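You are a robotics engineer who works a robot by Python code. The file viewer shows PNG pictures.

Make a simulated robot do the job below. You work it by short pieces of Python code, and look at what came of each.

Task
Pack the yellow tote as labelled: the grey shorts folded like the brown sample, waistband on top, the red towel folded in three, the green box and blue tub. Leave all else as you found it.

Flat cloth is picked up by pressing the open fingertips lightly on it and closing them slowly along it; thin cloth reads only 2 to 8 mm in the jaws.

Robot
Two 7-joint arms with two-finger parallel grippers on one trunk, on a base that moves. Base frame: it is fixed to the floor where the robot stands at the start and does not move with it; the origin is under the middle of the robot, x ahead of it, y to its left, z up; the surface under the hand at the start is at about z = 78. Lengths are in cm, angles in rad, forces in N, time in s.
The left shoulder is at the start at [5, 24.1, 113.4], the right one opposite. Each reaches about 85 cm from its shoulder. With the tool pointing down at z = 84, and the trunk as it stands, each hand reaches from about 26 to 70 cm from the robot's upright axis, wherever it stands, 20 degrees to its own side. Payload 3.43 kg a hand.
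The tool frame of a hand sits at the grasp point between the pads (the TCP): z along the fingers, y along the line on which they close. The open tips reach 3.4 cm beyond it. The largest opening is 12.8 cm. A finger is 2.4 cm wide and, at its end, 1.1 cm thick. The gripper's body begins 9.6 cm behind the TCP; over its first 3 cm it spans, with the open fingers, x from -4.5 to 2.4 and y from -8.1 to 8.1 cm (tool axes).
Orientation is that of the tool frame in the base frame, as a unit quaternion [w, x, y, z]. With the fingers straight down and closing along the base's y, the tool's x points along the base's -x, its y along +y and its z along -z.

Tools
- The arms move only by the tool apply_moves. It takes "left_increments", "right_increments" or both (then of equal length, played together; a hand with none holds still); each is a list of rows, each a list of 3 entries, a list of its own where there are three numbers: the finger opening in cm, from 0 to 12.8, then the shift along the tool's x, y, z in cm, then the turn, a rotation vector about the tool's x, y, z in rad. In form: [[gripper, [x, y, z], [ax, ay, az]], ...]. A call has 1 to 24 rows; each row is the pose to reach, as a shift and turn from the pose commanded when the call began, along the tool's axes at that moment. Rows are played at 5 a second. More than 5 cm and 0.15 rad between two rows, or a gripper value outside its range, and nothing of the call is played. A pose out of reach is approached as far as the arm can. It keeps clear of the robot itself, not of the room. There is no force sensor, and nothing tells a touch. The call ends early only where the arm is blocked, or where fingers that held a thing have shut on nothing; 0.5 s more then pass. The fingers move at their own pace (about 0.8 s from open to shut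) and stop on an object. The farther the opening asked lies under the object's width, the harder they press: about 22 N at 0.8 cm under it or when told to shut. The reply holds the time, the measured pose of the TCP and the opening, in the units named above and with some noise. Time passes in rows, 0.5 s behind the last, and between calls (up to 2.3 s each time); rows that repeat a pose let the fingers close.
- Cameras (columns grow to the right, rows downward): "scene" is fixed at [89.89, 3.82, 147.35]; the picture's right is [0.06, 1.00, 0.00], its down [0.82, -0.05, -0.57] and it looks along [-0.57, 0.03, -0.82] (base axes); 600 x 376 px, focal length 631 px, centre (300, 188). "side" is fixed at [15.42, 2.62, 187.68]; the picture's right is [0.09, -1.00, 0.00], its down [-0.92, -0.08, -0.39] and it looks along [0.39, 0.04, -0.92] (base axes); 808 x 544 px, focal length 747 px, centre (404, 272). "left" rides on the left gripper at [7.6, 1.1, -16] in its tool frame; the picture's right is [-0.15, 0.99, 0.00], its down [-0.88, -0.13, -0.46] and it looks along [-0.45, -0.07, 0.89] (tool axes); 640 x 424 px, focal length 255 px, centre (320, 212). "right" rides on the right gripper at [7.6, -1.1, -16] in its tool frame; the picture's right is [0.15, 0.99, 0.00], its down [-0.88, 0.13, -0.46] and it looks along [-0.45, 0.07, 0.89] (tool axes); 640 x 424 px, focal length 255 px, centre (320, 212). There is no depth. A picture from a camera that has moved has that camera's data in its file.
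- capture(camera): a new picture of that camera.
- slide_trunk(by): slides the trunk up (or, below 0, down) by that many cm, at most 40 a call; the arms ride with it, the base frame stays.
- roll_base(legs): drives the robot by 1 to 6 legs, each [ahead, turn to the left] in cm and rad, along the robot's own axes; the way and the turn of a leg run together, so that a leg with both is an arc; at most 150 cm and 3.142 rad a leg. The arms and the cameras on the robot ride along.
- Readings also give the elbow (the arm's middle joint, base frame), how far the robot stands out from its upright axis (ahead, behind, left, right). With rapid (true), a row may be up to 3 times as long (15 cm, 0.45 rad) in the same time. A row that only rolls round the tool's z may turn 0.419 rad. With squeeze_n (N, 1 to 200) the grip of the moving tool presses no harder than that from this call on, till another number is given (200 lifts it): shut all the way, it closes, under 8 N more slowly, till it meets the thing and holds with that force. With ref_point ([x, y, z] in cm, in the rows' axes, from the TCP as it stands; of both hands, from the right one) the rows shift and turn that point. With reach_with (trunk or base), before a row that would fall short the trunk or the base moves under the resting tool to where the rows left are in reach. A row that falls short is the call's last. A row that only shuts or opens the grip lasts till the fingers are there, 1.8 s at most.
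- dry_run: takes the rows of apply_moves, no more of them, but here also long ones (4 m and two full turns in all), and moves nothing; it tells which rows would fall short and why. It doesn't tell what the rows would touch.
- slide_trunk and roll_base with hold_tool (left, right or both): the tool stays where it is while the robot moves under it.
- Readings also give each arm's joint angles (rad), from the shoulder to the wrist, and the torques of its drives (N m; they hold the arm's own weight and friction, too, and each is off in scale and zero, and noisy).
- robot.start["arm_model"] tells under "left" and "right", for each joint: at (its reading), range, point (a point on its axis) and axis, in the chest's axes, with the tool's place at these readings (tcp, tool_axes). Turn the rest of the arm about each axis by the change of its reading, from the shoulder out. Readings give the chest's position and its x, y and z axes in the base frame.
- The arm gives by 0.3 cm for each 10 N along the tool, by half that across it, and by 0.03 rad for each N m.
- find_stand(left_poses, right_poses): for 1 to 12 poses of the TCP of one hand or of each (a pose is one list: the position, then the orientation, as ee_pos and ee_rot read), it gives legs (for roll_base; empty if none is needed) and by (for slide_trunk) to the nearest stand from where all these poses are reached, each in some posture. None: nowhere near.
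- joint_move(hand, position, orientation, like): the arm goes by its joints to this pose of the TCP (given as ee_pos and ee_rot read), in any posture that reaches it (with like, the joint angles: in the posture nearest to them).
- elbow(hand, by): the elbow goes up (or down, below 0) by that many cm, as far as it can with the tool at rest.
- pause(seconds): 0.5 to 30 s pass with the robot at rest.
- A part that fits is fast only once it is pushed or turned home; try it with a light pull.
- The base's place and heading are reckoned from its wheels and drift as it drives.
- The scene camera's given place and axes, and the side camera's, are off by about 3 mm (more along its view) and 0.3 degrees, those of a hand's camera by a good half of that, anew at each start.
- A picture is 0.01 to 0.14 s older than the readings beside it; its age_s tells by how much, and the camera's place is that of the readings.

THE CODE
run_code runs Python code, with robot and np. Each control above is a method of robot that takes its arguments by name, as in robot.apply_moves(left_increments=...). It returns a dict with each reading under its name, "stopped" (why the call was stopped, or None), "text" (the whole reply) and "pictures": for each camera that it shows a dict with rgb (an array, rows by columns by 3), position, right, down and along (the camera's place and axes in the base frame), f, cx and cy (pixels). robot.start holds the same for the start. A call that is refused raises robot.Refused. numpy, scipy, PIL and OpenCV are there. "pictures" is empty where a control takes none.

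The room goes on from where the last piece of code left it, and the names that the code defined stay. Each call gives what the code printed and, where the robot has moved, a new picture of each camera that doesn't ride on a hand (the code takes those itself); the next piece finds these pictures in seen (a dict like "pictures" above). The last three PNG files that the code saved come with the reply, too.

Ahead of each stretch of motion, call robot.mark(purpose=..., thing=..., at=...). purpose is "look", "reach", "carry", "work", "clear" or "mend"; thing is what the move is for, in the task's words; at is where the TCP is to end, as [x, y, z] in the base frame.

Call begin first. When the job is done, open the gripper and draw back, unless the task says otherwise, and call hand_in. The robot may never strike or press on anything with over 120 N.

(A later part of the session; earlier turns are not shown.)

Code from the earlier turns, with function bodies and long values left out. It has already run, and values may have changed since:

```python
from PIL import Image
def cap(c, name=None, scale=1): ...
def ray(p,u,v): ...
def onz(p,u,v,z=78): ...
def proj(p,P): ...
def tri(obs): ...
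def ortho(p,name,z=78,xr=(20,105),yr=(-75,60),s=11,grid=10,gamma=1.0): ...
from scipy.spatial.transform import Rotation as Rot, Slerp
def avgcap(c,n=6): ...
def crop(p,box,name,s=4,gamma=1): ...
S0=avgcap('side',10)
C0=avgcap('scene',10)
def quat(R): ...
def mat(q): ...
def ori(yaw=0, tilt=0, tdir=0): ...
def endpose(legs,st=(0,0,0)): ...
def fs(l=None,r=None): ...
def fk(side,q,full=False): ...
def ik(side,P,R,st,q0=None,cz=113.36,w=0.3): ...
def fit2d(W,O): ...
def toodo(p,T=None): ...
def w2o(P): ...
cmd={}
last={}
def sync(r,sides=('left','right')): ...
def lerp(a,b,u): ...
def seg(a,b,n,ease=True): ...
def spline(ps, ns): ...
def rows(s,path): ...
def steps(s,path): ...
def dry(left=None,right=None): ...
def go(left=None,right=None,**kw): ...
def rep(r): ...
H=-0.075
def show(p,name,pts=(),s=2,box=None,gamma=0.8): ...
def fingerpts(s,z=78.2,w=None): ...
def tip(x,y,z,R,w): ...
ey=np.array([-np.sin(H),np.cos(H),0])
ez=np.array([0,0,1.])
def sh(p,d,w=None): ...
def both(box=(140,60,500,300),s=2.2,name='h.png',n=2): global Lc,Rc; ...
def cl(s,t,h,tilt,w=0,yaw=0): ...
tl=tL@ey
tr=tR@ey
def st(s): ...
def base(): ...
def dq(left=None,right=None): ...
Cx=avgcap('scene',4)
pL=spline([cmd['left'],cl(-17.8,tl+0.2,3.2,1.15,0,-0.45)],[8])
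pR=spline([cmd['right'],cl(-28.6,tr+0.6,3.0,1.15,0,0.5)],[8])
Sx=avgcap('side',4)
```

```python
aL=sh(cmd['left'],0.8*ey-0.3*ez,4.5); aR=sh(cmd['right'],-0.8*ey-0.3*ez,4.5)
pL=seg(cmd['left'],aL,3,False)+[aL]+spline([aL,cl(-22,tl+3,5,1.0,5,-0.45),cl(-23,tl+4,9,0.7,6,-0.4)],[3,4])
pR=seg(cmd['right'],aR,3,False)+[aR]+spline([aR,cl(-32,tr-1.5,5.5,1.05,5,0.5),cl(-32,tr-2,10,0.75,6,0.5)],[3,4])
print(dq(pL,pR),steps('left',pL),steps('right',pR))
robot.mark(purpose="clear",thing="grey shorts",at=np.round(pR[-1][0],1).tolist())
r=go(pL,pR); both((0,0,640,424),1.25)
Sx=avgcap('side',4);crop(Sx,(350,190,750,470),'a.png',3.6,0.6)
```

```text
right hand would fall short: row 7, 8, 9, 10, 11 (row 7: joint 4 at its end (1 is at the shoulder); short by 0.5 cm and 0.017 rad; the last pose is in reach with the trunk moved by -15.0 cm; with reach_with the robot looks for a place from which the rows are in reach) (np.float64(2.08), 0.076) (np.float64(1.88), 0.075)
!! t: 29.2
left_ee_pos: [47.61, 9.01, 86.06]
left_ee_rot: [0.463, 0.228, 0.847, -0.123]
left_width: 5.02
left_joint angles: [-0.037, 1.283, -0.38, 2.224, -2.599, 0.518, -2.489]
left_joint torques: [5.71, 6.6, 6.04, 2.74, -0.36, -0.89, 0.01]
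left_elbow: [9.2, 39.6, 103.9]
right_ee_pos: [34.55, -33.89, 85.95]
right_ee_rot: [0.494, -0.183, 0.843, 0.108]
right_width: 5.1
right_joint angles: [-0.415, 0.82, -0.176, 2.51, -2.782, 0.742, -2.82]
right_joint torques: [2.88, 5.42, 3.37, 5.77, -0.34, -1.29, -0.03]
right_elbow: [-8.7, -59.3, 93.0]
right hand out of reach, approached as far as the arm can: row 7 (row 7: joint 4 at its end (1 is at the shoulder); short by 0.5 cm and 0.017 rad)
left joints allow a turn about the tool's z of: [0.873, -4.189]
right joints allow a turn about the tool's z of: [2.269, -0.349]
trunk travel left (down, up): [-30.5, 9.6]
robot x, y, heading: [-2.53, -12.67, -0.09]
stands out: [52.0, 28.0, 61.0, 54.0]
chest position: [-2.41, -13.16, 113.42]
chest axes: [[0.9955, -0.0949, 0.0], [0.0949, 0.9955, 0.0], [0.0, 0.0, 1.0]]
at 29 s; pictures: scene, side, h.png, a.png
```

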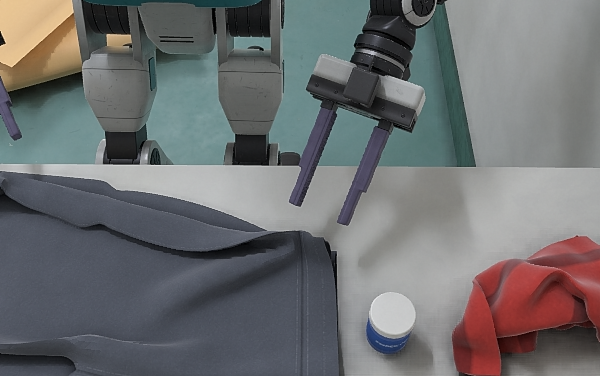

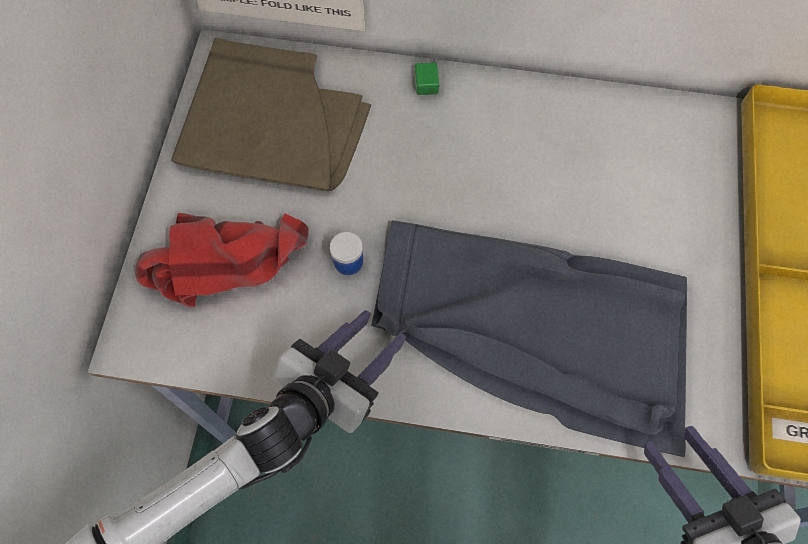

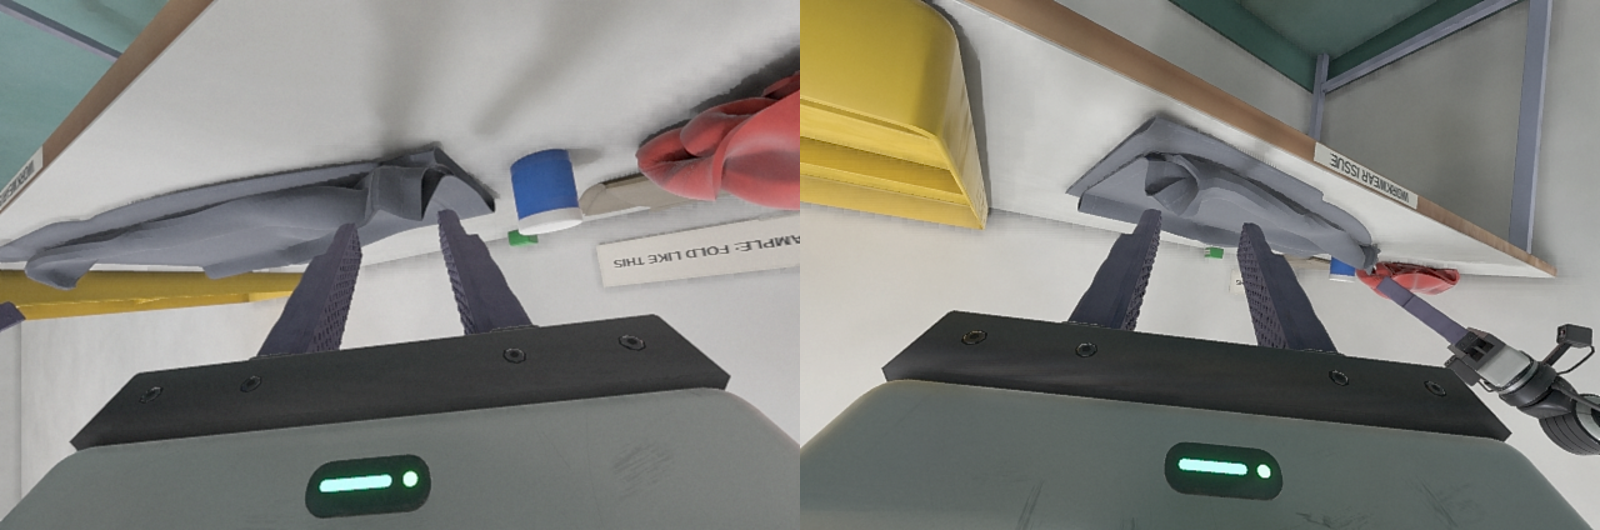

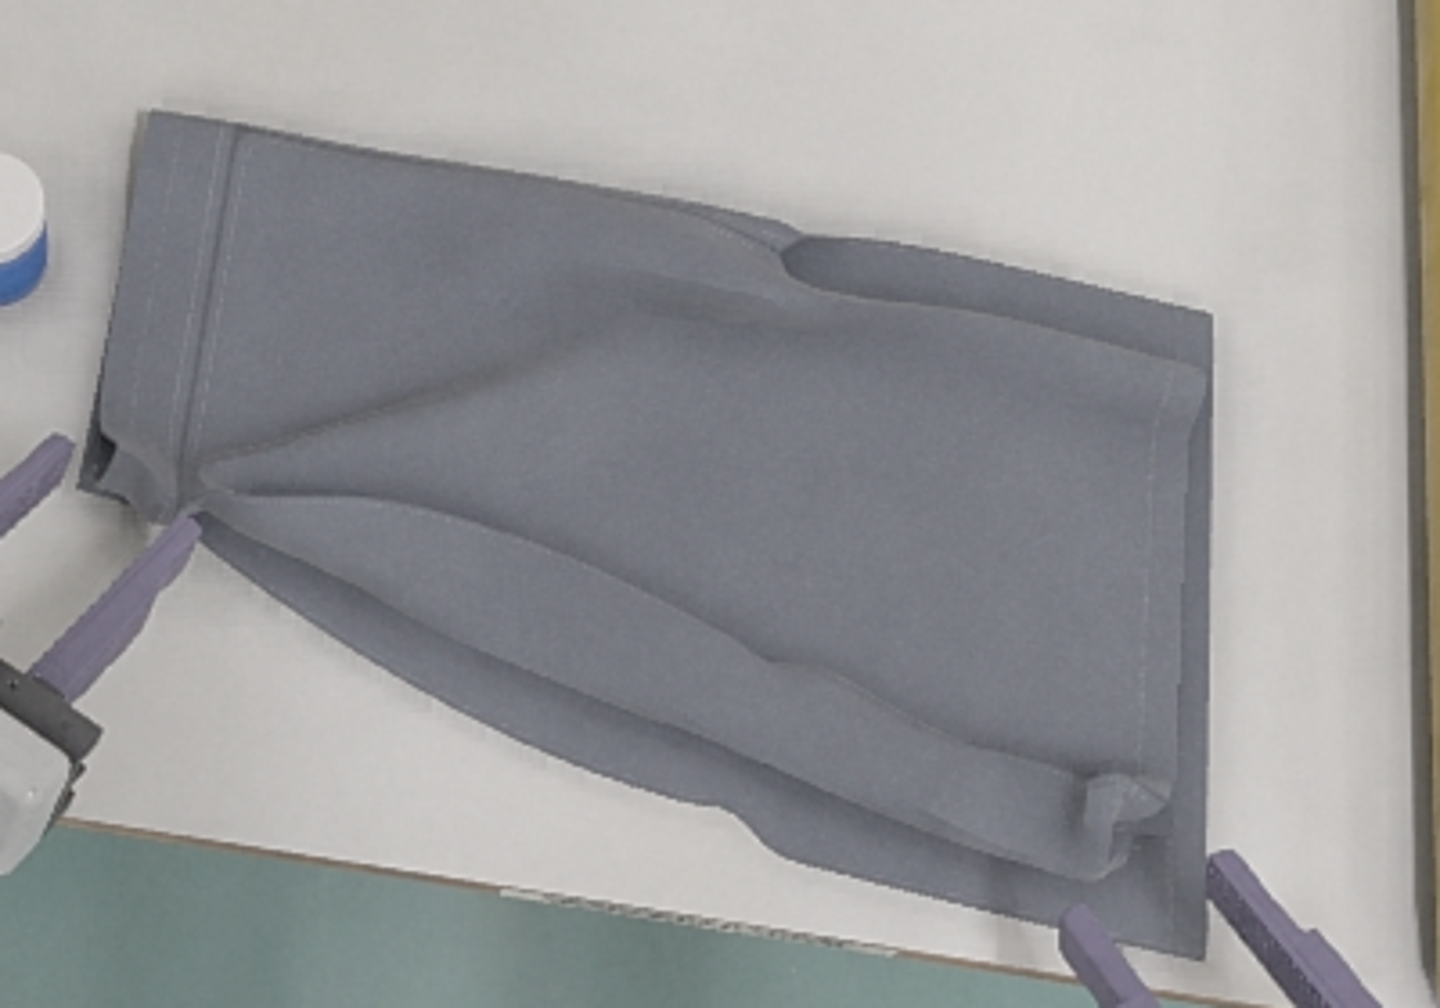

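```python
sync(r)
Cx=avgcap('scene',6); crop(Cx,(0,150,400,376),'b.png',4,0.6)
for z in (80.5,):
    a=np.array(ortho(toodo(Sx),None,z=z,xr=(32,76),yr=(-45,20),s=12,grid=5,gamma=.6));b=np.array(ortho(toodo(Cx),None,z=z,xr=(32,76),yr=(-45,20),s=12,grid=5,gamma=.6))
Image.fromarray(np.hstack([a,b])).save('a.png')
```

```text
at 29 s; pictures: b.png, a.png
```

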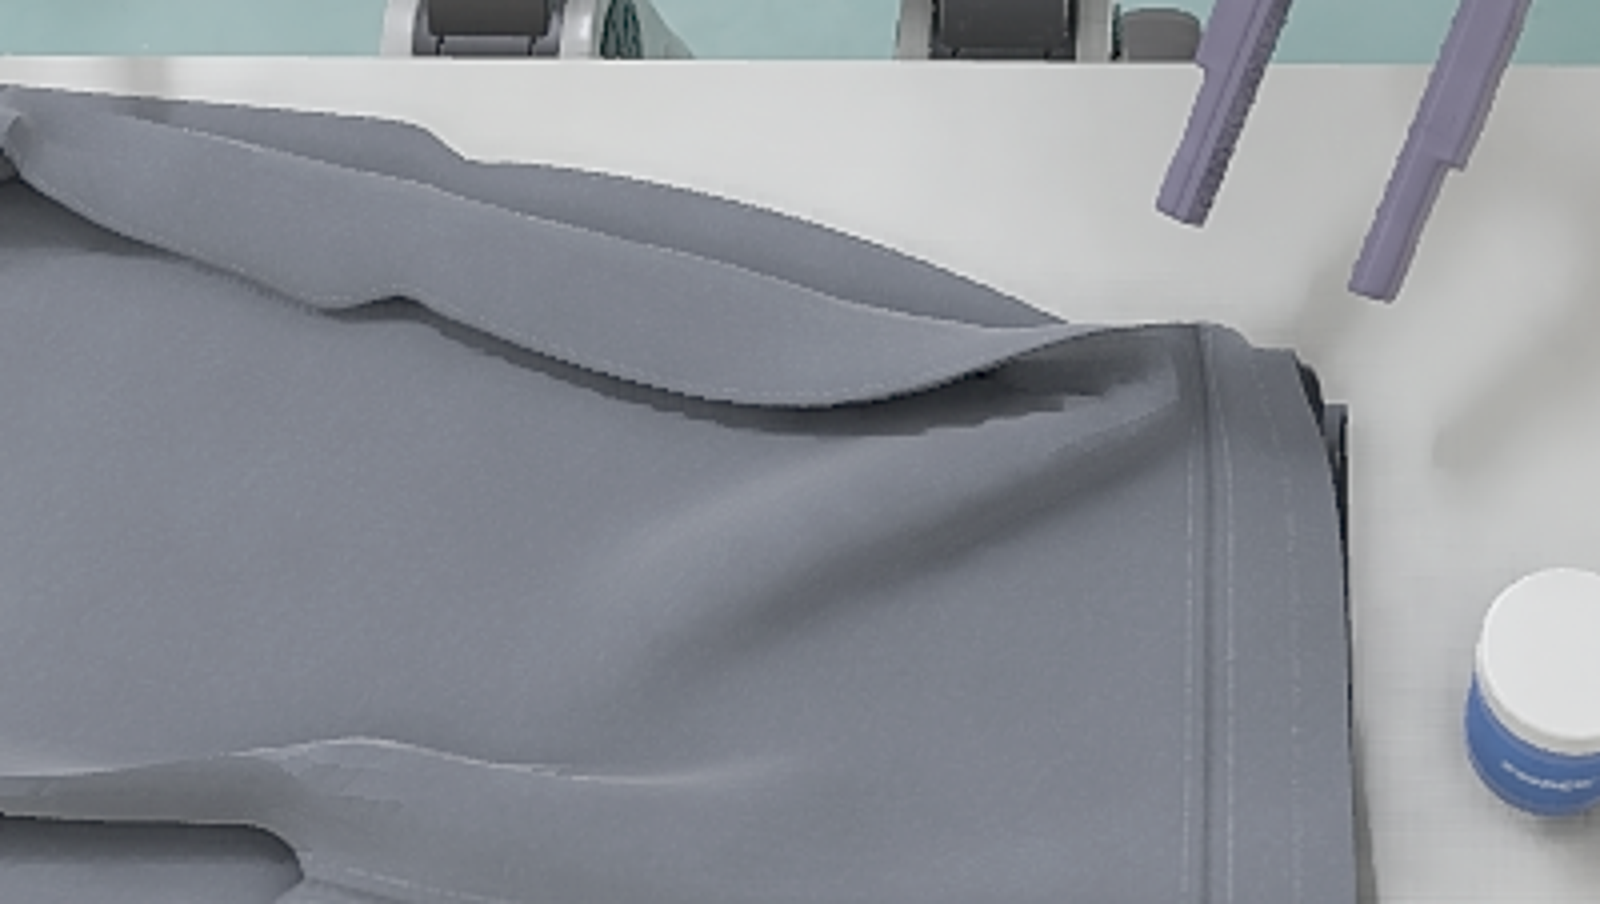

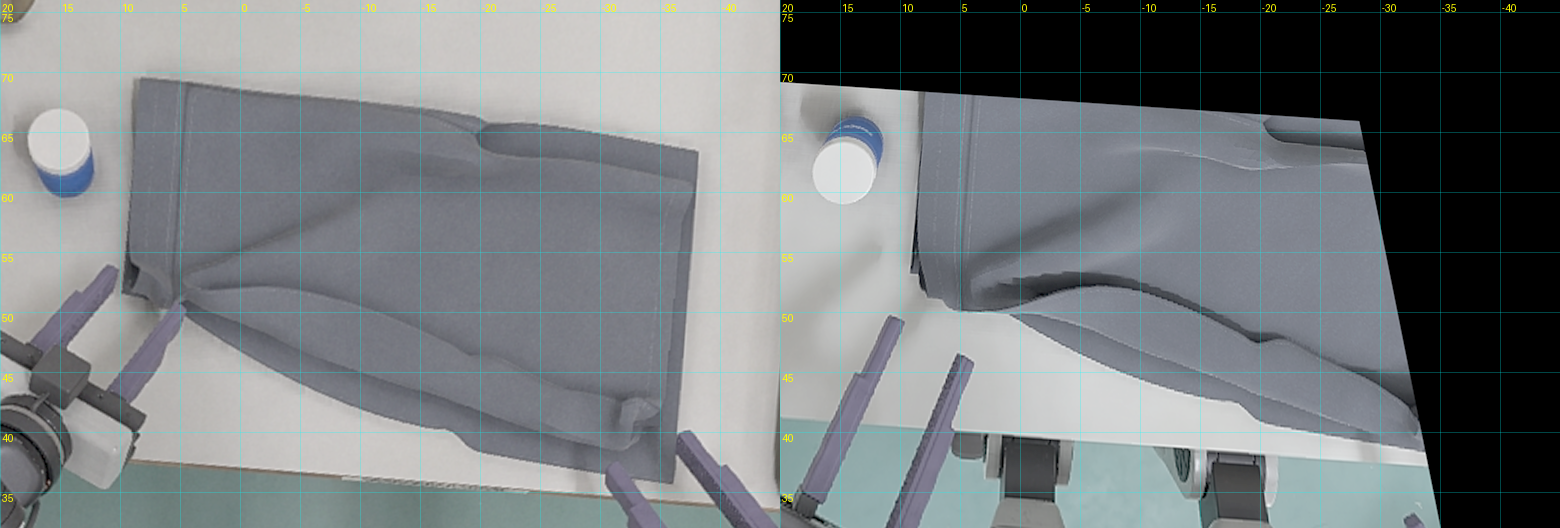

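```python
def ok(left=None,right=None):
    t=dq(left,right); good=t.startswith('every row')
    for s,p in(('left',left),('right',right)):
        if p:
            a,b=steps(s,p); print(s,a,b,len(p),end='; '); good=good and a<=5 and b<=0.15
    print(t); return good
def V(x,y,z,yaw=H,w=0): return tip(x,y,z,ori(yaw),w)
a1=V(53.5,0.5,85.5,-0.3,0.3); a2=V(54.3,-2.3,79.3,-0.3)
pL=spline([cmd['left'],a1,a2],[9,4]); pR=spline([cmd['right'],tip(38,-42,92,ori(0.3,0.55,0.3),5),V(42,-58,96,H,6)],[5,8])
sw=spline([a2,V(48.2,-3.8,79.1,-0.3),V(45.3,-10,79.0,-0.3),V(41.8,-20,79.0,-0.3),V(39.3,-28,79.0,-0.3),V(38.0,-33,79.0,-0.3),V(37,-37,79.2,-0.3)],[4,4,5,4,3,3])
ok(pL,pR); ok(pL[::2]+sw)
```

```text
left 2.26 0.114 13; right 2.95 0.105 13; right hand would fall short: row 1, 2, 3, 4, 5, 6, 7, 8 (row 1: joint 4 at its end (1 is at the shoulder); short by 2.8 cm and 0.105 rad; another posture of the arm reaches the last pose; with reach_with the robot looks for a place from which the rows are in reach)
left 4.37 0.227 30; left hand would fall short: row 23, 24 (row 23: the arm would meet the robot's body; short by 2.9 cm and 0.0 rad; no clear posture reaches the last pose from here; it does with the tool turned by [-0.244, 0.07, 0.0] rad about the base axes; with reach_with the robot looks for a place from which the rows are in reach)
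at 29 s; pictures: scene, side
```

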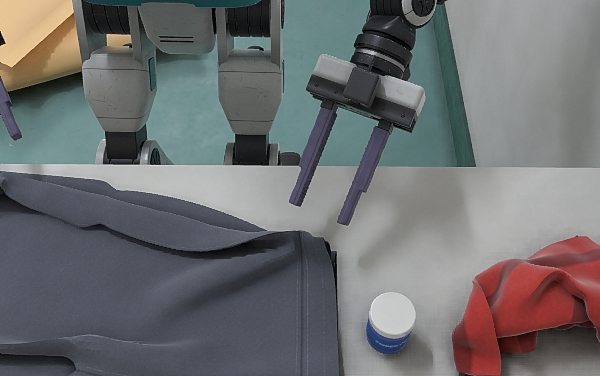

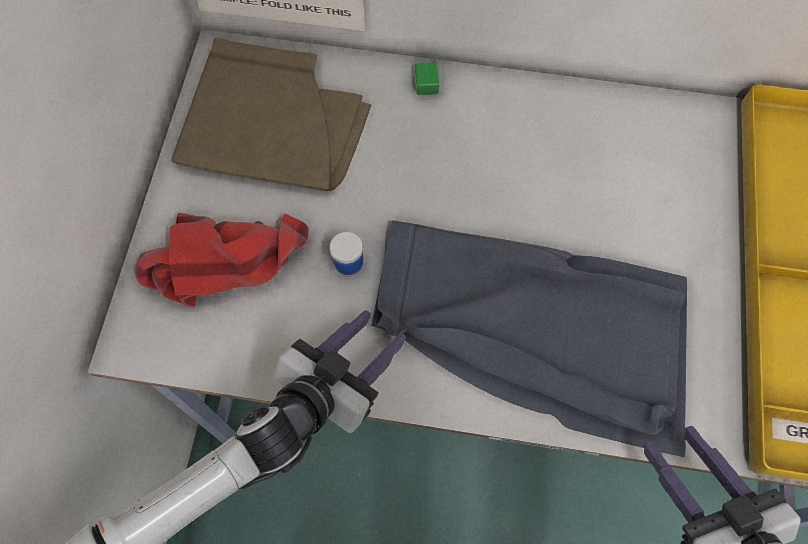

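```python
pL=spline([cmd['left'],a1,a2],[9,4])
b1=tip(45,-32,87.5,ori(0.2,0.55,0.2),2.5); b2=V(46.0,-30.3,83.5,-0.1,0.3); b3=V(45.8,-30.3,79.2,-0.1)
pR=spline([cmd['right'],b1,b2,b3],[5,5,3])
sL=spline([a2,V(48.2,-3.8,79.1,-0.3),V(45.3,-9,79.0,-0.3)],[5,5]); sR=spline([b3,V(40.5,-30.5,79.0,-0.1),V(37.3,-31.3,79.0,-0.1)],[6,4])
ok(pL+sL,pR+sR)
```

```text
left 2.26 0.114 23; right 3.2 0.125 23; every row is in reach
at 29 s; pictures: scene, side
```

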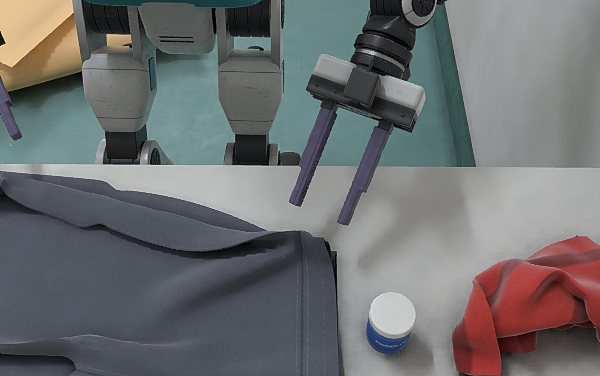

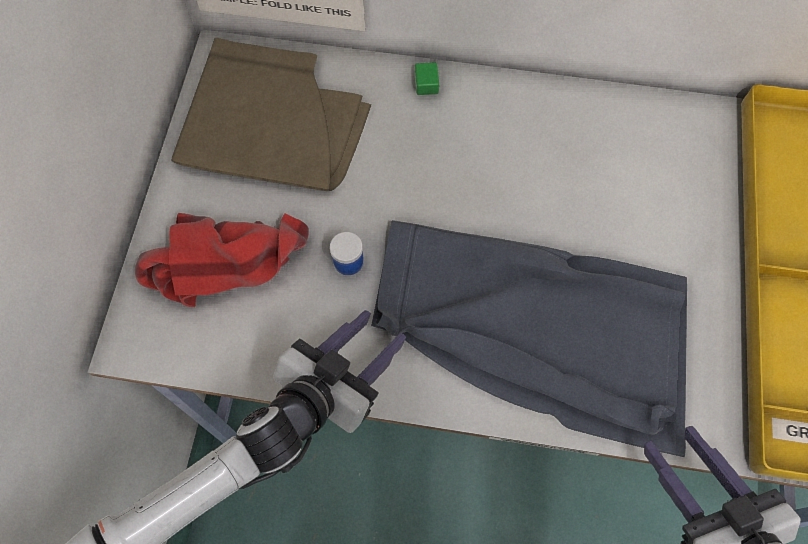

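```python
robot.mark(purpose="mend",thing="grey shorts",at=np.round(a2[0],1).tolist())
r=go(pL,pR); both((100,40,540,300),1.8)
```

```text
t 32.4 chest [-2.41, -13.16, 113.44]
left [54.27, -2.34, 82.73] err [-0.03 -0.04  0.03] rot [-0.002 -0.002 -0.001] w 0.0 elb [33.2, 19.0, 103.9] tq [15.0, 0.16, 6.22, 1.96, -0.06, -0.21, 0.04]
right [45.83, -30.35, 82.62] err [ 0.03 -0.05  0.02] rot [-0.    -0.002 -0.002] w 0.0 elb [25.2, -51.7, 101.3] tq [13.74, 0.94, 5.11, 2.91, -0.03, 0.05, -0.01]
at 32 s; pictures: scene, side, h.png
```

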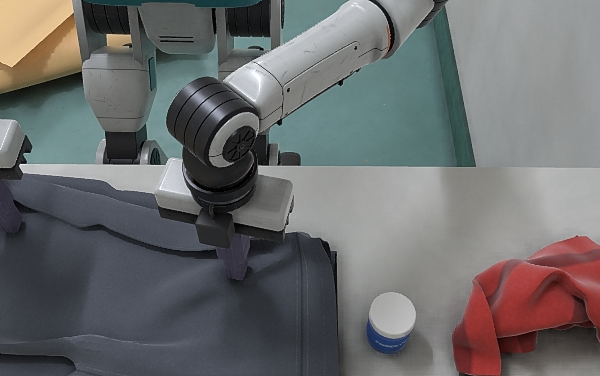

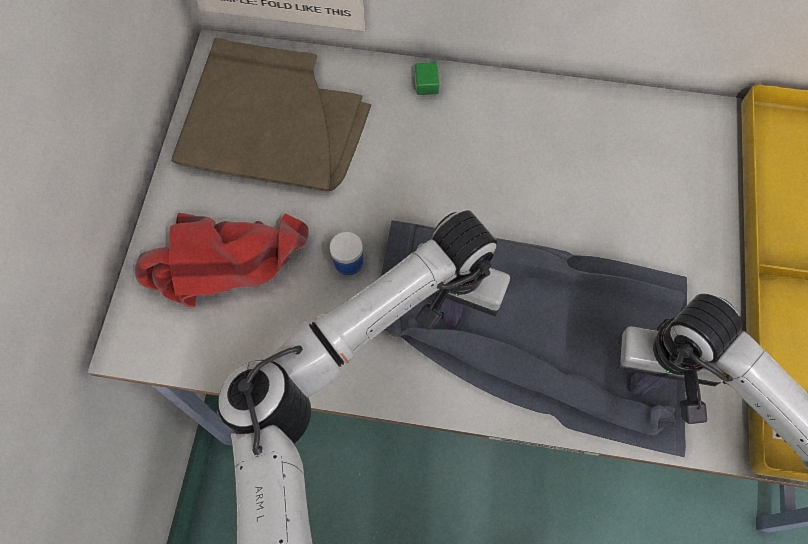

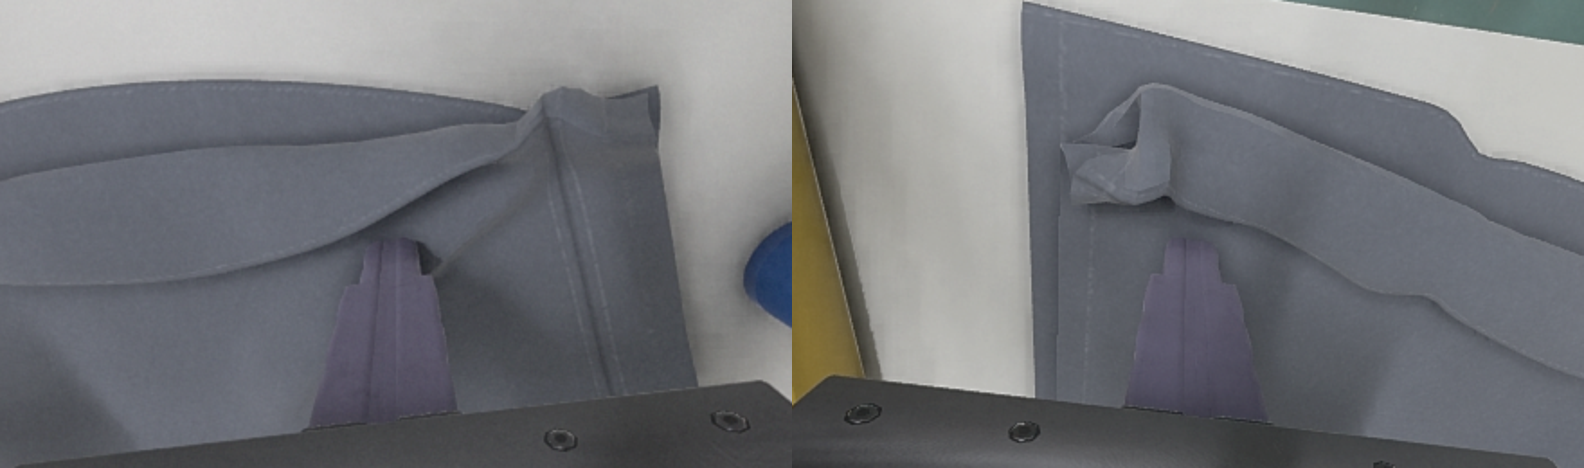

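```python
sR=spline([b3,V(41,-31.3,79.0,-0.1),V(37.3,-32.5,79.0,-0.1)],[6,4])
robot.mark(purpose="mend",thing="grey shorts",at=np.round(sL[-1][0],1).tolist())
if ok(sL,sR): r=go(sL,sR)
both((100,40,540,300),1.8)
```

```text
left 1.5 0.0 10; right 1.02 0.0 10; every row is in reach
t 35.5 chest [-2.41, -13.16, 113.38]
left [45.38, -9.01, 82.43] err [ 0.08 -0.01  0.03] rot [-0.004 -0.001 -0.001] w 0.0 elb [32.7, 18.0, 102.0] tq [14.61, -1.44, 5.73, 2.27, 0.03, -0.1, -0.05]
right [37.35, -32.55, 82.42] err [ 0.05 -0.05  0.02] rot [-0.    -0.002 -0.002] w 0.0 elb [21.0, -57.4, 101.3] tq [12.3, 1.39, 5.11, 1.89, 0.02, 0.05, -0.04]
at 36 s; pictures: scene, side, h.png
```

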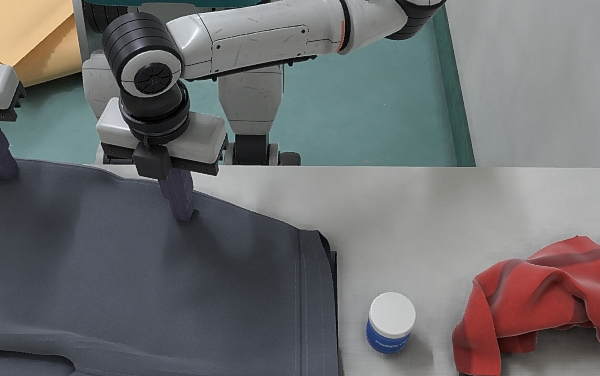

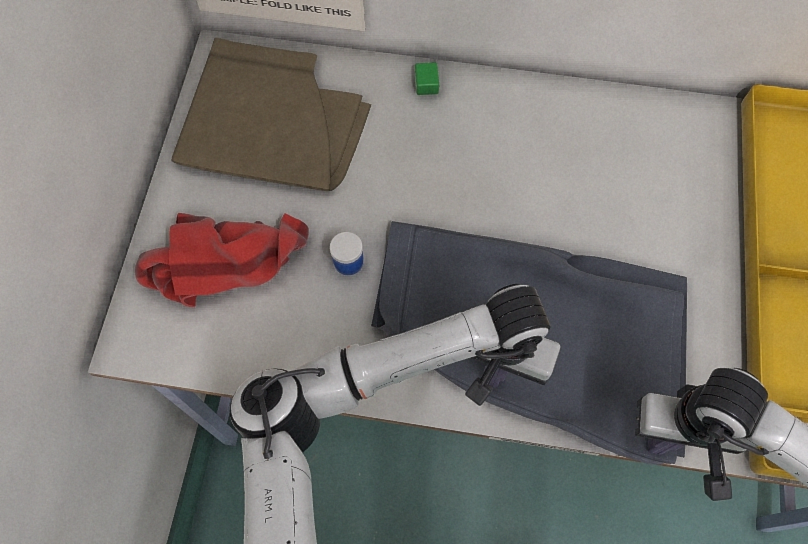

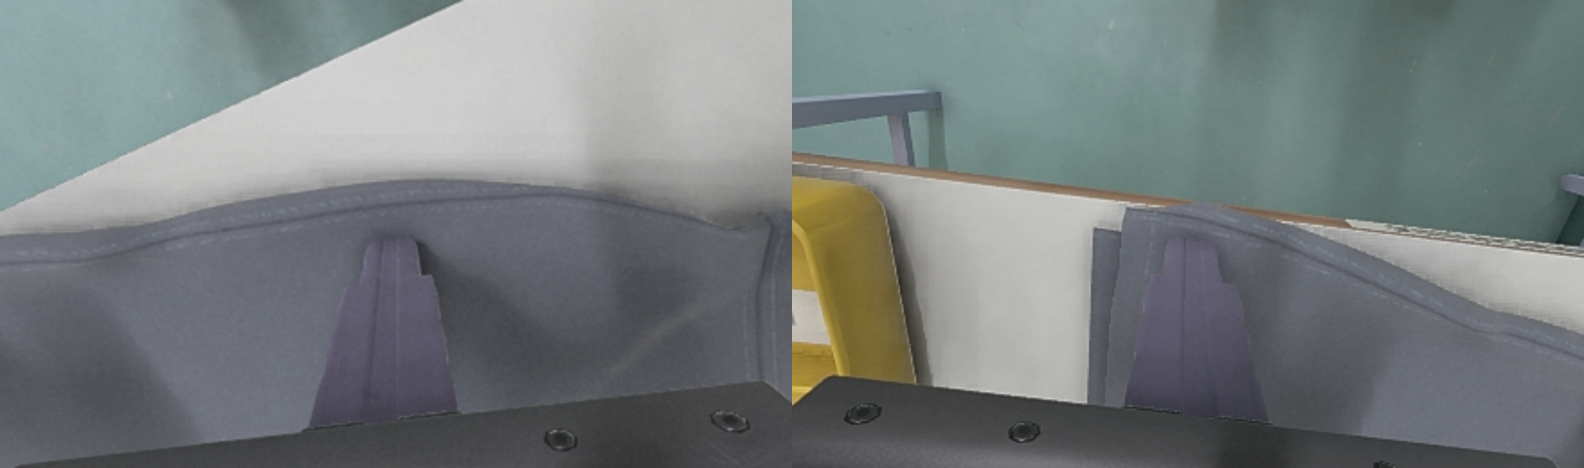

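```python
print(last['right_joint angles'],last['left_joint angles'])
def P_(x,y,z,yaw,tilt=0,tdir=0,w=0):
    R=ori(yaw,tilt,tdir); return (np.array([x,y,z],float)-3.4*R[:,2],R,w)
def test(s,poses,stand,q=None,cz=113.4,n=4):
    q=last[s+'_joint angles'] if q is None else q; prev=poses[0]
    for p in poses:
        for u in np.linspace(0,1,n+1)[1:]:
            k=lerp(prev,p,u); q,e,el=ik(s,k[0],k[1],stand,q,cz,w=0.1)
        prev=p; print('  ',np.round(p[0]),np.round(q,2),e,el)
    return q
Y2=H-np.pi/2
poses=[P_(58.3,6,78.5,H),P_(56,-18,112,H),P_(60,-40,133,H-0.8,0.4,H),P_(74,-66,128,Y2,0.7,H),P_(90,-67,108,Y2,0.85,H),P_(71,-66,81,Y2,0.9,H)]
for lg in ([18,0.3],[20,0.2],[15,0.45]):
    stand=endpose([lg],base()); print(lg,stand); test('right',poses,stand)
tub=tri([(toodo(S0),346.3,247.3),(toodo(C0),392,313.7)]); print(tub)
print(robot.find_stand(right_poses=[list(p[0])+quat(p[1]) for p in poses])['text'])
```

```text
[1.047, 0.665, -1.176, 1.927, -1.939, 1.754, -1.988] [1.148, 0.398, -1.234, 1.595, -1.958, 1.73, -2.248]
[18, 0.3] [ 15.496 -12.175   0.205]
   [58.  6. 82.] [ 1.17 -0.13 -1.27  1.17 -2.08  1.72 -1.66] 0.0 [ 51.8 -23.2 102.1]
   [ 56. -18. 115.] [ 2.05  0.58 -1.34  1.7  -1.07  1.98 -1.59] 0.0 [ 51.7 -44.9 126.3]
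   [ 59. -40. 136.] [ 2.94  0.78 -2.07  1.33 -1.09  1.98 -1.63] 2.3 [ 35.  -53.8 135.9]
   [ 72. -66. 131.] [ 2.86  1.13 -2.14  0.97 -1.53  1.66 -1.59] 0.0 [ 35.9 -60.4 127.3]
   [ 87. -67. 110.] [ 2.31  1.23 -2.23  1.   -1.39  0.89 -1.59] 0.0 [ 40.5 -60.9 120.5]
   [ 68. -66.  83.] [ 2.23  2.11 -2.4   1.78 -2.12  0.52 -1.34] 0.0 [ 20.4 -63.7 103.3]
[20, 0.2] [ 17.556 -13.061   0.105]
   [58.  6. 82.] [ 1.17 -0.29 -1.31  1.07 -2.09  1.7  -1.69] 0.0 [ 50.9 -23.  102.6]
   [ 56. -18. 115.] [ 2.01  0.43 -1.28  1.66 -1.09  1.98 -1.58] 0.0 [ 52.  -45.  126.3]
   [ 59. -40. 136.] [ 2.92  0.7  -2.04  1.31 -1.    1.98 -1.64] 0.0 [ 33.3 -54.3 137.5]
   [ 72. -66. 131.] [ 2.83  1.05 -2.23  1.03 -1.38  1.57 -1.54] 0.0 [ 34.1 -61.8 129. ]
   [ 87. -67. 110.] [ 2.28  1.11 -2.28  1.06 -1.32  0.82 -1.53] 0.0 [ 40.1 -62.2 122.2]
   [ 68. -66.  83.] [ 2.26  1.96 -2.54  1.82 -2.25  0.48 -1.13] 0.0 [ 20.8 -66.2 105.3]
[15, 0.45] [ 12.338 -11.232   0.355]
   [58.  6. 82.] [ 1.16  0.1  -1.22  1.3  -2.06  1.73 -1.62] 0.0 [ 52.7 -23.3 101.5]
   [ 56. -18. 115.] [ 2.15  0.79 -1.47  1.74 -1.05  1.98 -1.63] 0.0 [ 50.7 -44.7 126.2]
   [ 59. -40. 136.] [ 2.94  0.87 -2.11  1.3  -1.23  1.98 -1.65] 6.64 [ 38.3 -51.5 133.9]
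   [ 72. -66. 131.] [ 2.9   1.21 -1.97  0.84 -1.81  1.78 -1.71] 0.0 [ 38.8 -57.3 125.6]
   [ 87. -67. 110.] [ 2.37  1.37 -2.13  0.88 -1.5   0.99 -1.7 ] 0.0 [ 41.6 -58.2 118.2]
   [ 68. -66.  83.] [ 2.25  2.3  -2.23  1.69 -1.99  0.62 -1.6 ] 0.0 [ 20.3 -59.8 100.3]
(array([62.91715162, 14.43513642, 83.22658304]), [array([1.6, 0.4]), array([ 2.3, -0.1])])
legs: [[0.0, -0.785], [21.21, 0.0], [0.0, 1.833]]
by: 0.0
at 36 s; pictures: scene, side
```

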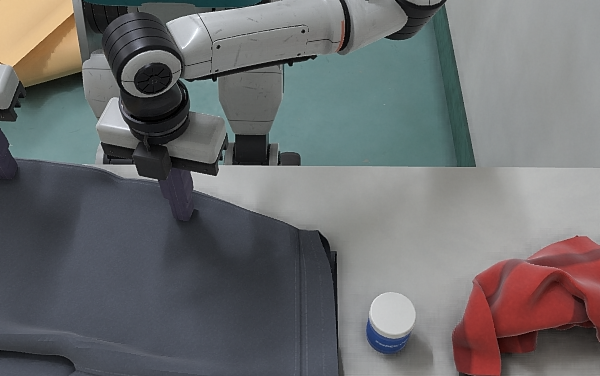

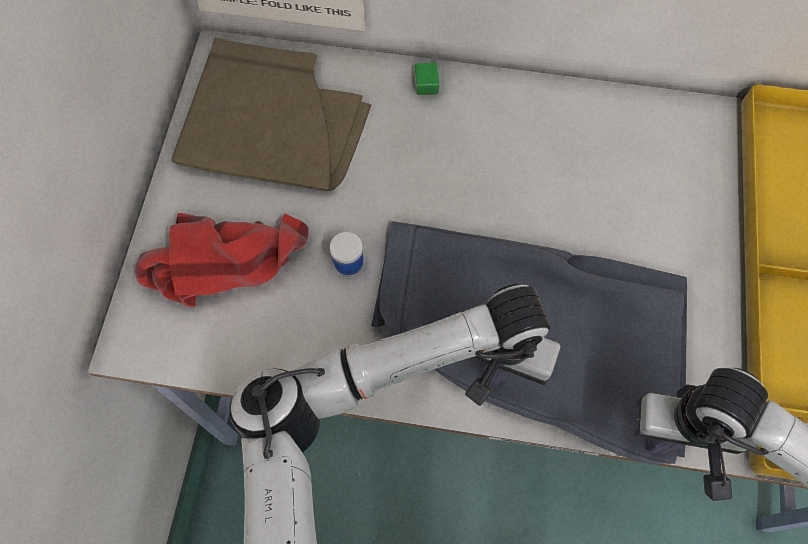

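```python
def rel(p,stand_to,stand_from):
    # the pose to take now so that it is p once the base has gone to stand_to
    Rt=Rot.from_euler('z',stand_to[2]).as_matrix(); Rf=Rot.from_euler('z',stand_from[2]).as_matrix()
    return (Rf@Rt.T@(p[0]-np.r_[stand_to[:2],0])+np.r_[stand_from[:2],0],Rf@Rt.T@p[1],p[2])
lg=[[18,0.3]]; st1=endpose(lg,base())
tR=rel(V(57.5,6,89,H,5.5),st1,base()); tL=rel(V(54,34,96,0.1,8),st1,base())
pR=spline([cmd['right'],sh(cmd['right'],[0,1,4]),tR],[3,9]); pL=spline([cmd['left'],sh(cmd['left'],[0,1.5,4]),tL],[3,9])
robot.mark(purpose="reach",thing="grey shorts",at=[57.5,6,92.4])
if ok(pL,pR):
    r=go(pL,pR)
    Sx=avgcap('side',6);Cx=avgcap('scene',4)
    r=robot.roll_base(legs=lg); sync(r); print(r['text'])
    both((0,0,640,424),1.25)
    ortho(toodo(Sx),'a.png',z=78.7,xr=(30,76),yr=(-48,22),s=16,grid=5,gamma=.6)
```

```text
left 4.98 0.011 12; right 4.28 0.031 12; every row is in reach
t 38.5 chest [-2.4, -13.18, 113.28]
left [48.11, 19.58, 99.4] err [0.09 0.01 0.  ] rot [-0.002  0.    -0.006] w 8.01 elb [24.0, 34.81, 113.3] tq [11.88, -1.23, 6.48, 0.41, -0.16, -0.01, 0.05]
right [43.16, -8.28, 92.43] err [ 0.07 -0.07  0.03] rot [ 0.001 -0.006 -0.001] w 5.49 elb [31.3, -35.7, 112.0] tq [14.22, -0.42, 5.61, 0.63, -0.1, -0.22, 0.02]
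t: 40.3
left_ee_pos: [54.3, 33.87, 99.35]
left_ee_rot: [0.0, -0.049, 0.999, -0.001]
left_width: 8.01
left_joint angles: [1.532, 1.061, -1.21, 1.604, -1.578, 1.899, -2.707]
left_joint torques: [11.67, -0.66, 6.15, -0.1, -0.1, -0.02, 0.01]
left_elbow: [26.8, 41.4, 113.3]
right_ee_pos: [57.72, 5.71, 92.44]
right_ee_rot: [0.003, 0.041, 0.999, 0.001]
right_width: 5.49
right_joint angles: [1.52, -0.093, -1.41, 1.246, -1.677, 1.709, -1.531]
right_joint torques: [13.77, -0.26, 5.4, 0.47, 0.03, -0.02, 0.02]
right_elbow: [54.4, -24.0, 112.0]
trunk travel left (down, up): [-30.4, 9.7]
robot x, y, heading: [15.48, -12.35, 0.205]
stands out: [52.0, 28.0, 57.0, 30.0]
chest position: [15.59, -12.22, 113.28]
chest axes: [[0.9797, 0.2007, -0.0004], [-0.2007, 0.9797, -0.0002], [0.0004, 0.0003, 1.0]]
at 40 s; pictures: scene, side, h.png, a.png
```

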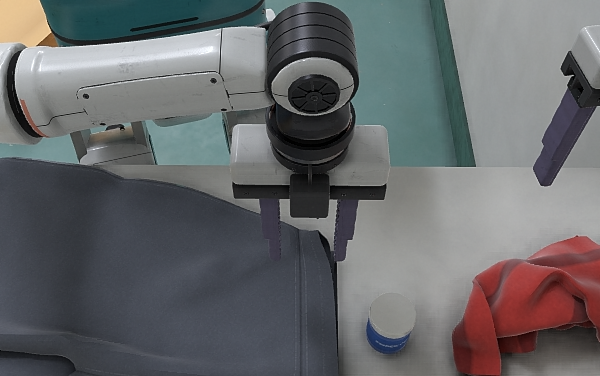

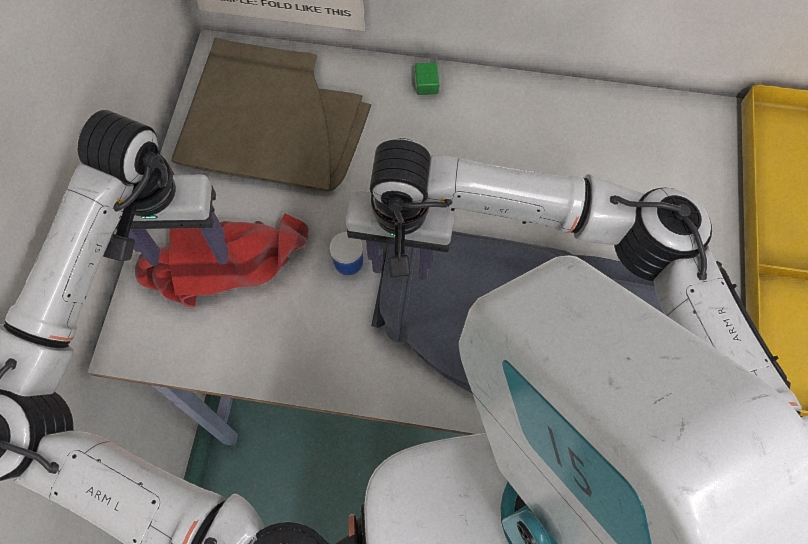

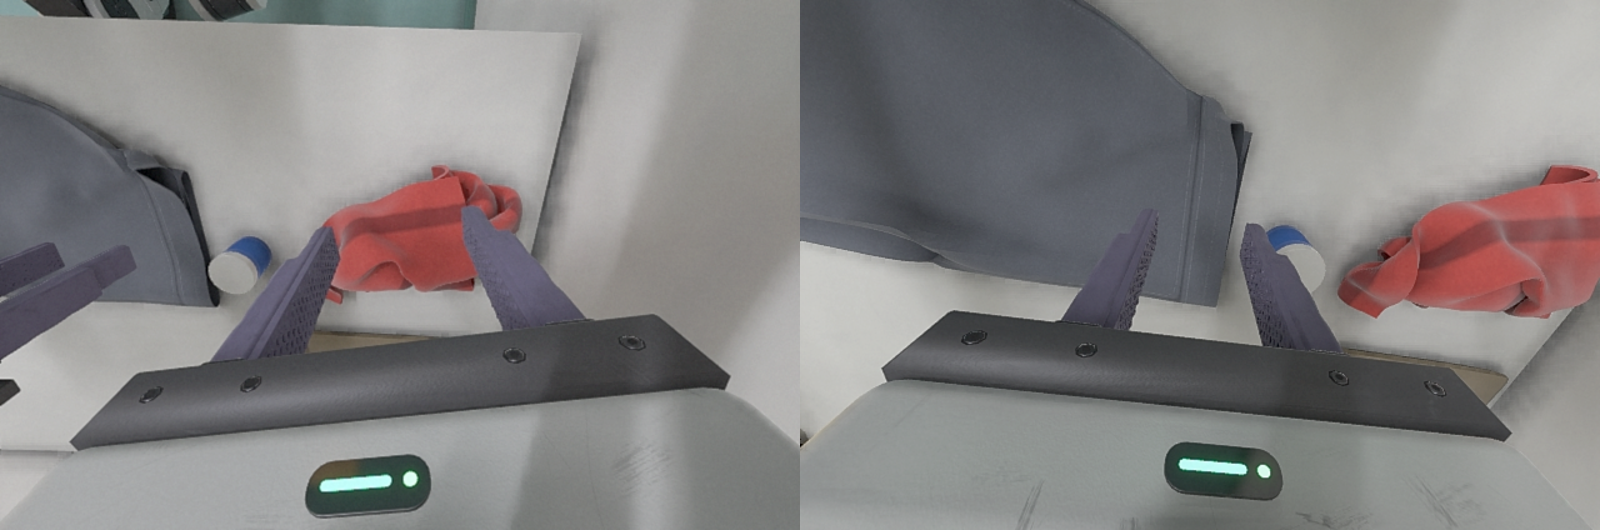

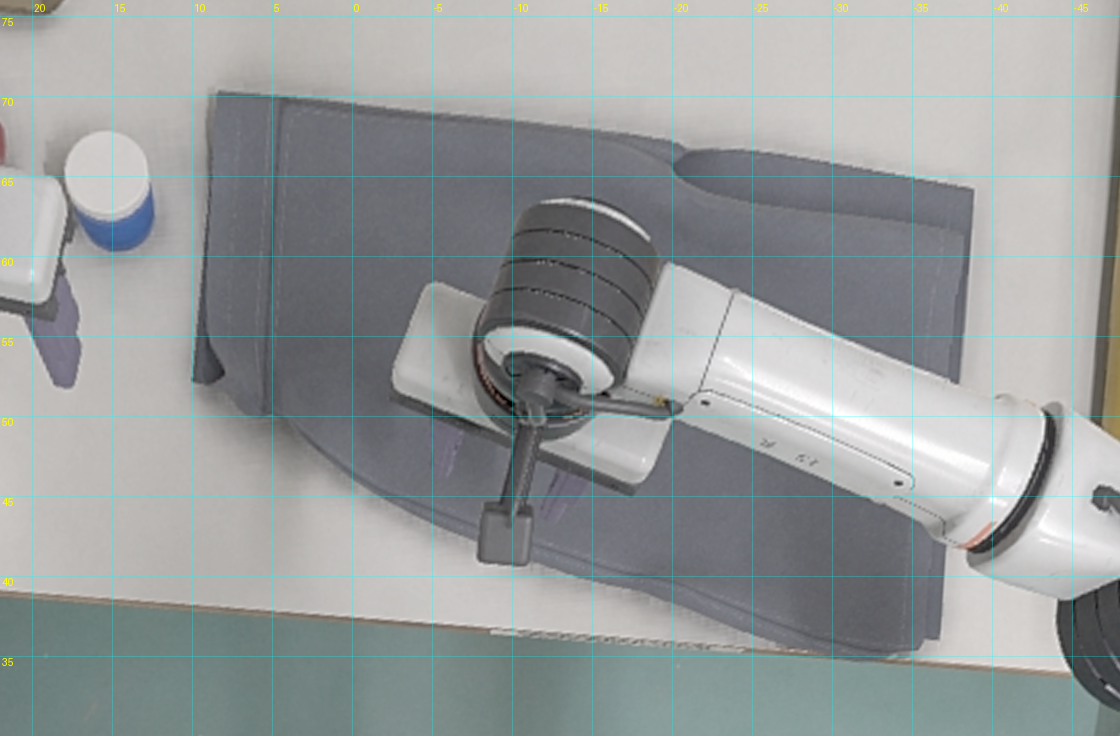

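```python
L4=avgcap('left',4);R4=avgcap('right',4)
kw=dict(z=78.2,xr=(36,76),yr=(-8,22),s=17,grid=5,gamma=.6)
Image.fromarray(np.hstack([np.array(ortho(p,None,**kw)) for p in (toodo(Sx),R4,L4)])).save('a.png')
crop(L4,(40,80,260,270),'b.png',5,0.5)
print(onz(L4,580/1.25-.5,33/1.25-.5,78),onz(toodo(S0),89,373,78))
```

```text
[41.67716975 51.61880304 78.        ] [41.46854727 51.68991403 78.        ]
at 40 s; pictures: a.png, b.png
```

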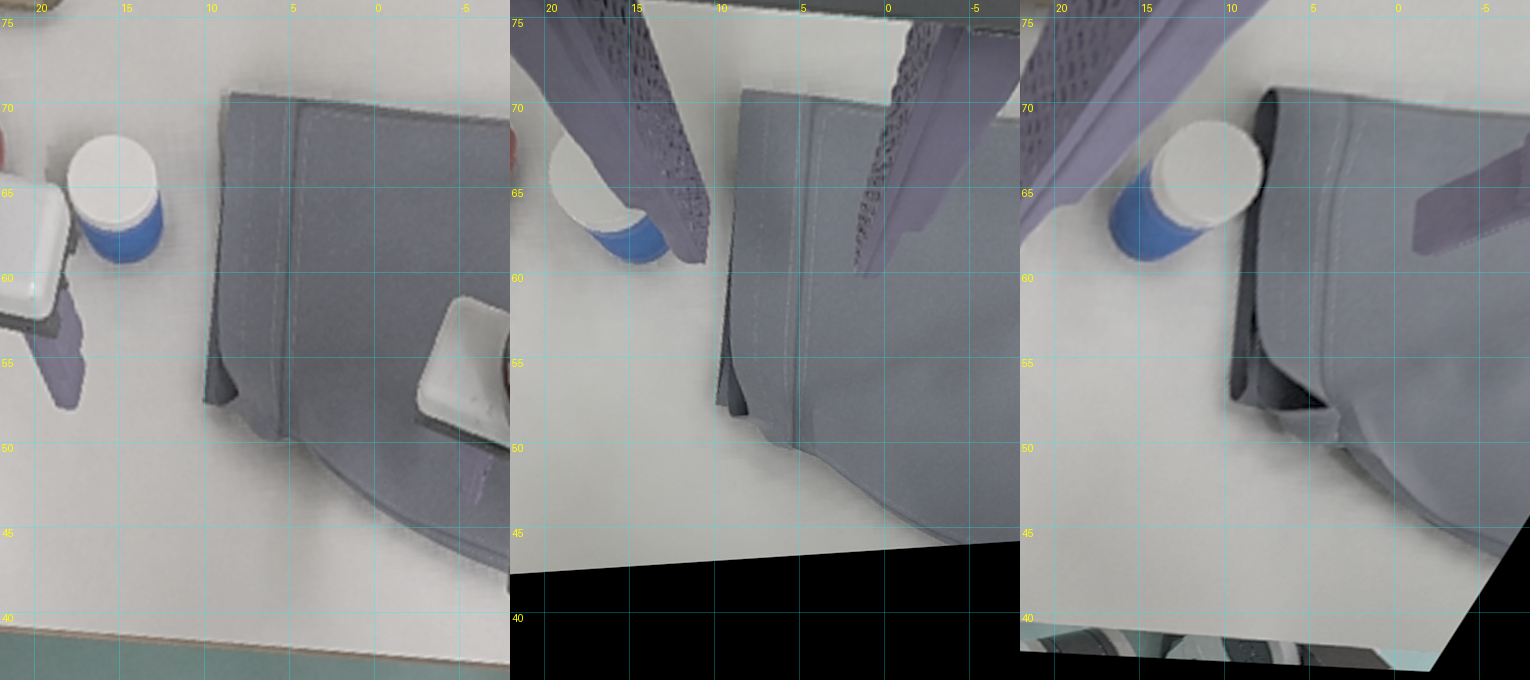

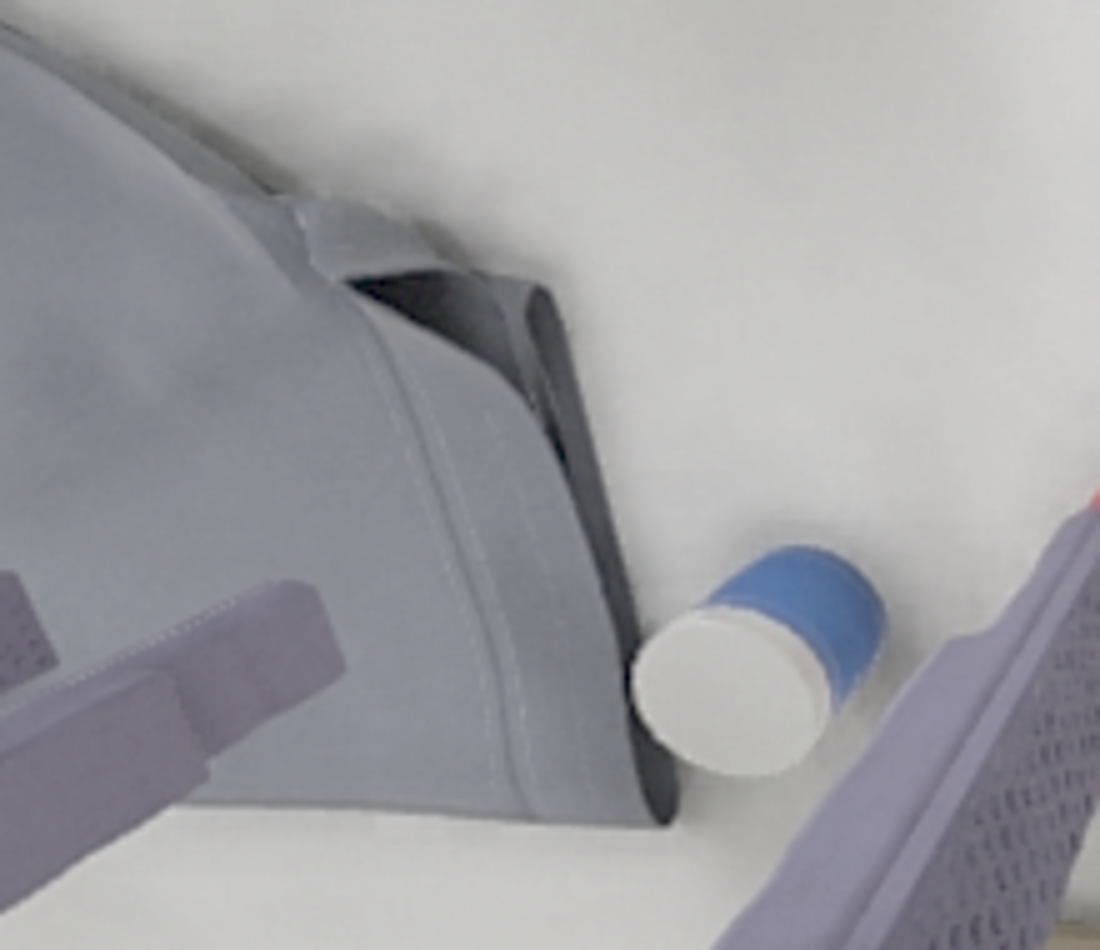

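```python
def edgepose(Q,yaw,a,w,wc=None,sgn=1):
    # inner finger's pad edge at Q; outer finger toward sgn*tool y, lower by lean a
    R=ori(yaw,a,yaw-sgn*np.pi/2); c=np.array(Q,float)+sgn*(w/2)*R[:,1]
    return (c-3.4*R[:,2],R,w if wc is None else wc)
Q=np.array([57.6,4.2,78.33])
g0=edgepose(Q,H,0.08,5.8)
pR=spline([cmd['right'],sh(g0,[0,0,2.2]),g0],[5,4])
robot.mark(purpose="reach",thing="grey shorts",at=np.round(g0[0],1).tolist())
if ok(None,pR): r=go(None,pR)
Lc=avgcap('left',3);Rc=avgcap('right',3); crop(Lc,(40,80,260,270),'a.png',4,0.5); crop(Rc,(200,80,440,260),'b.png',4,0.6)
```

```text
right 2.38 0.017 9; every row is in reach
t 42.2 chest [15.59, -12.24, 113.29]
left [54.3, 33.88, 99.41] err [0.   0.01 0.06] rot [0.    0.    0.002] w 8.01 elb [26.8, 41.4, 113.3] tq [11.34, -0.14, 6.26, 0.08, -0.03, -0.09, 0.04]
right [57.83, 7.42, 81.68] err [-0.01  0.07  0.19] rot [-0.002  0.001  0.001] w 5.77 elb [52.0, -20.0, 107.5] tq [11.49, -2.68, 3.5, 0.56, -0.04, -0.22, -0.07]
at 42 s; pictures: scene, side, a.png, b.png
```

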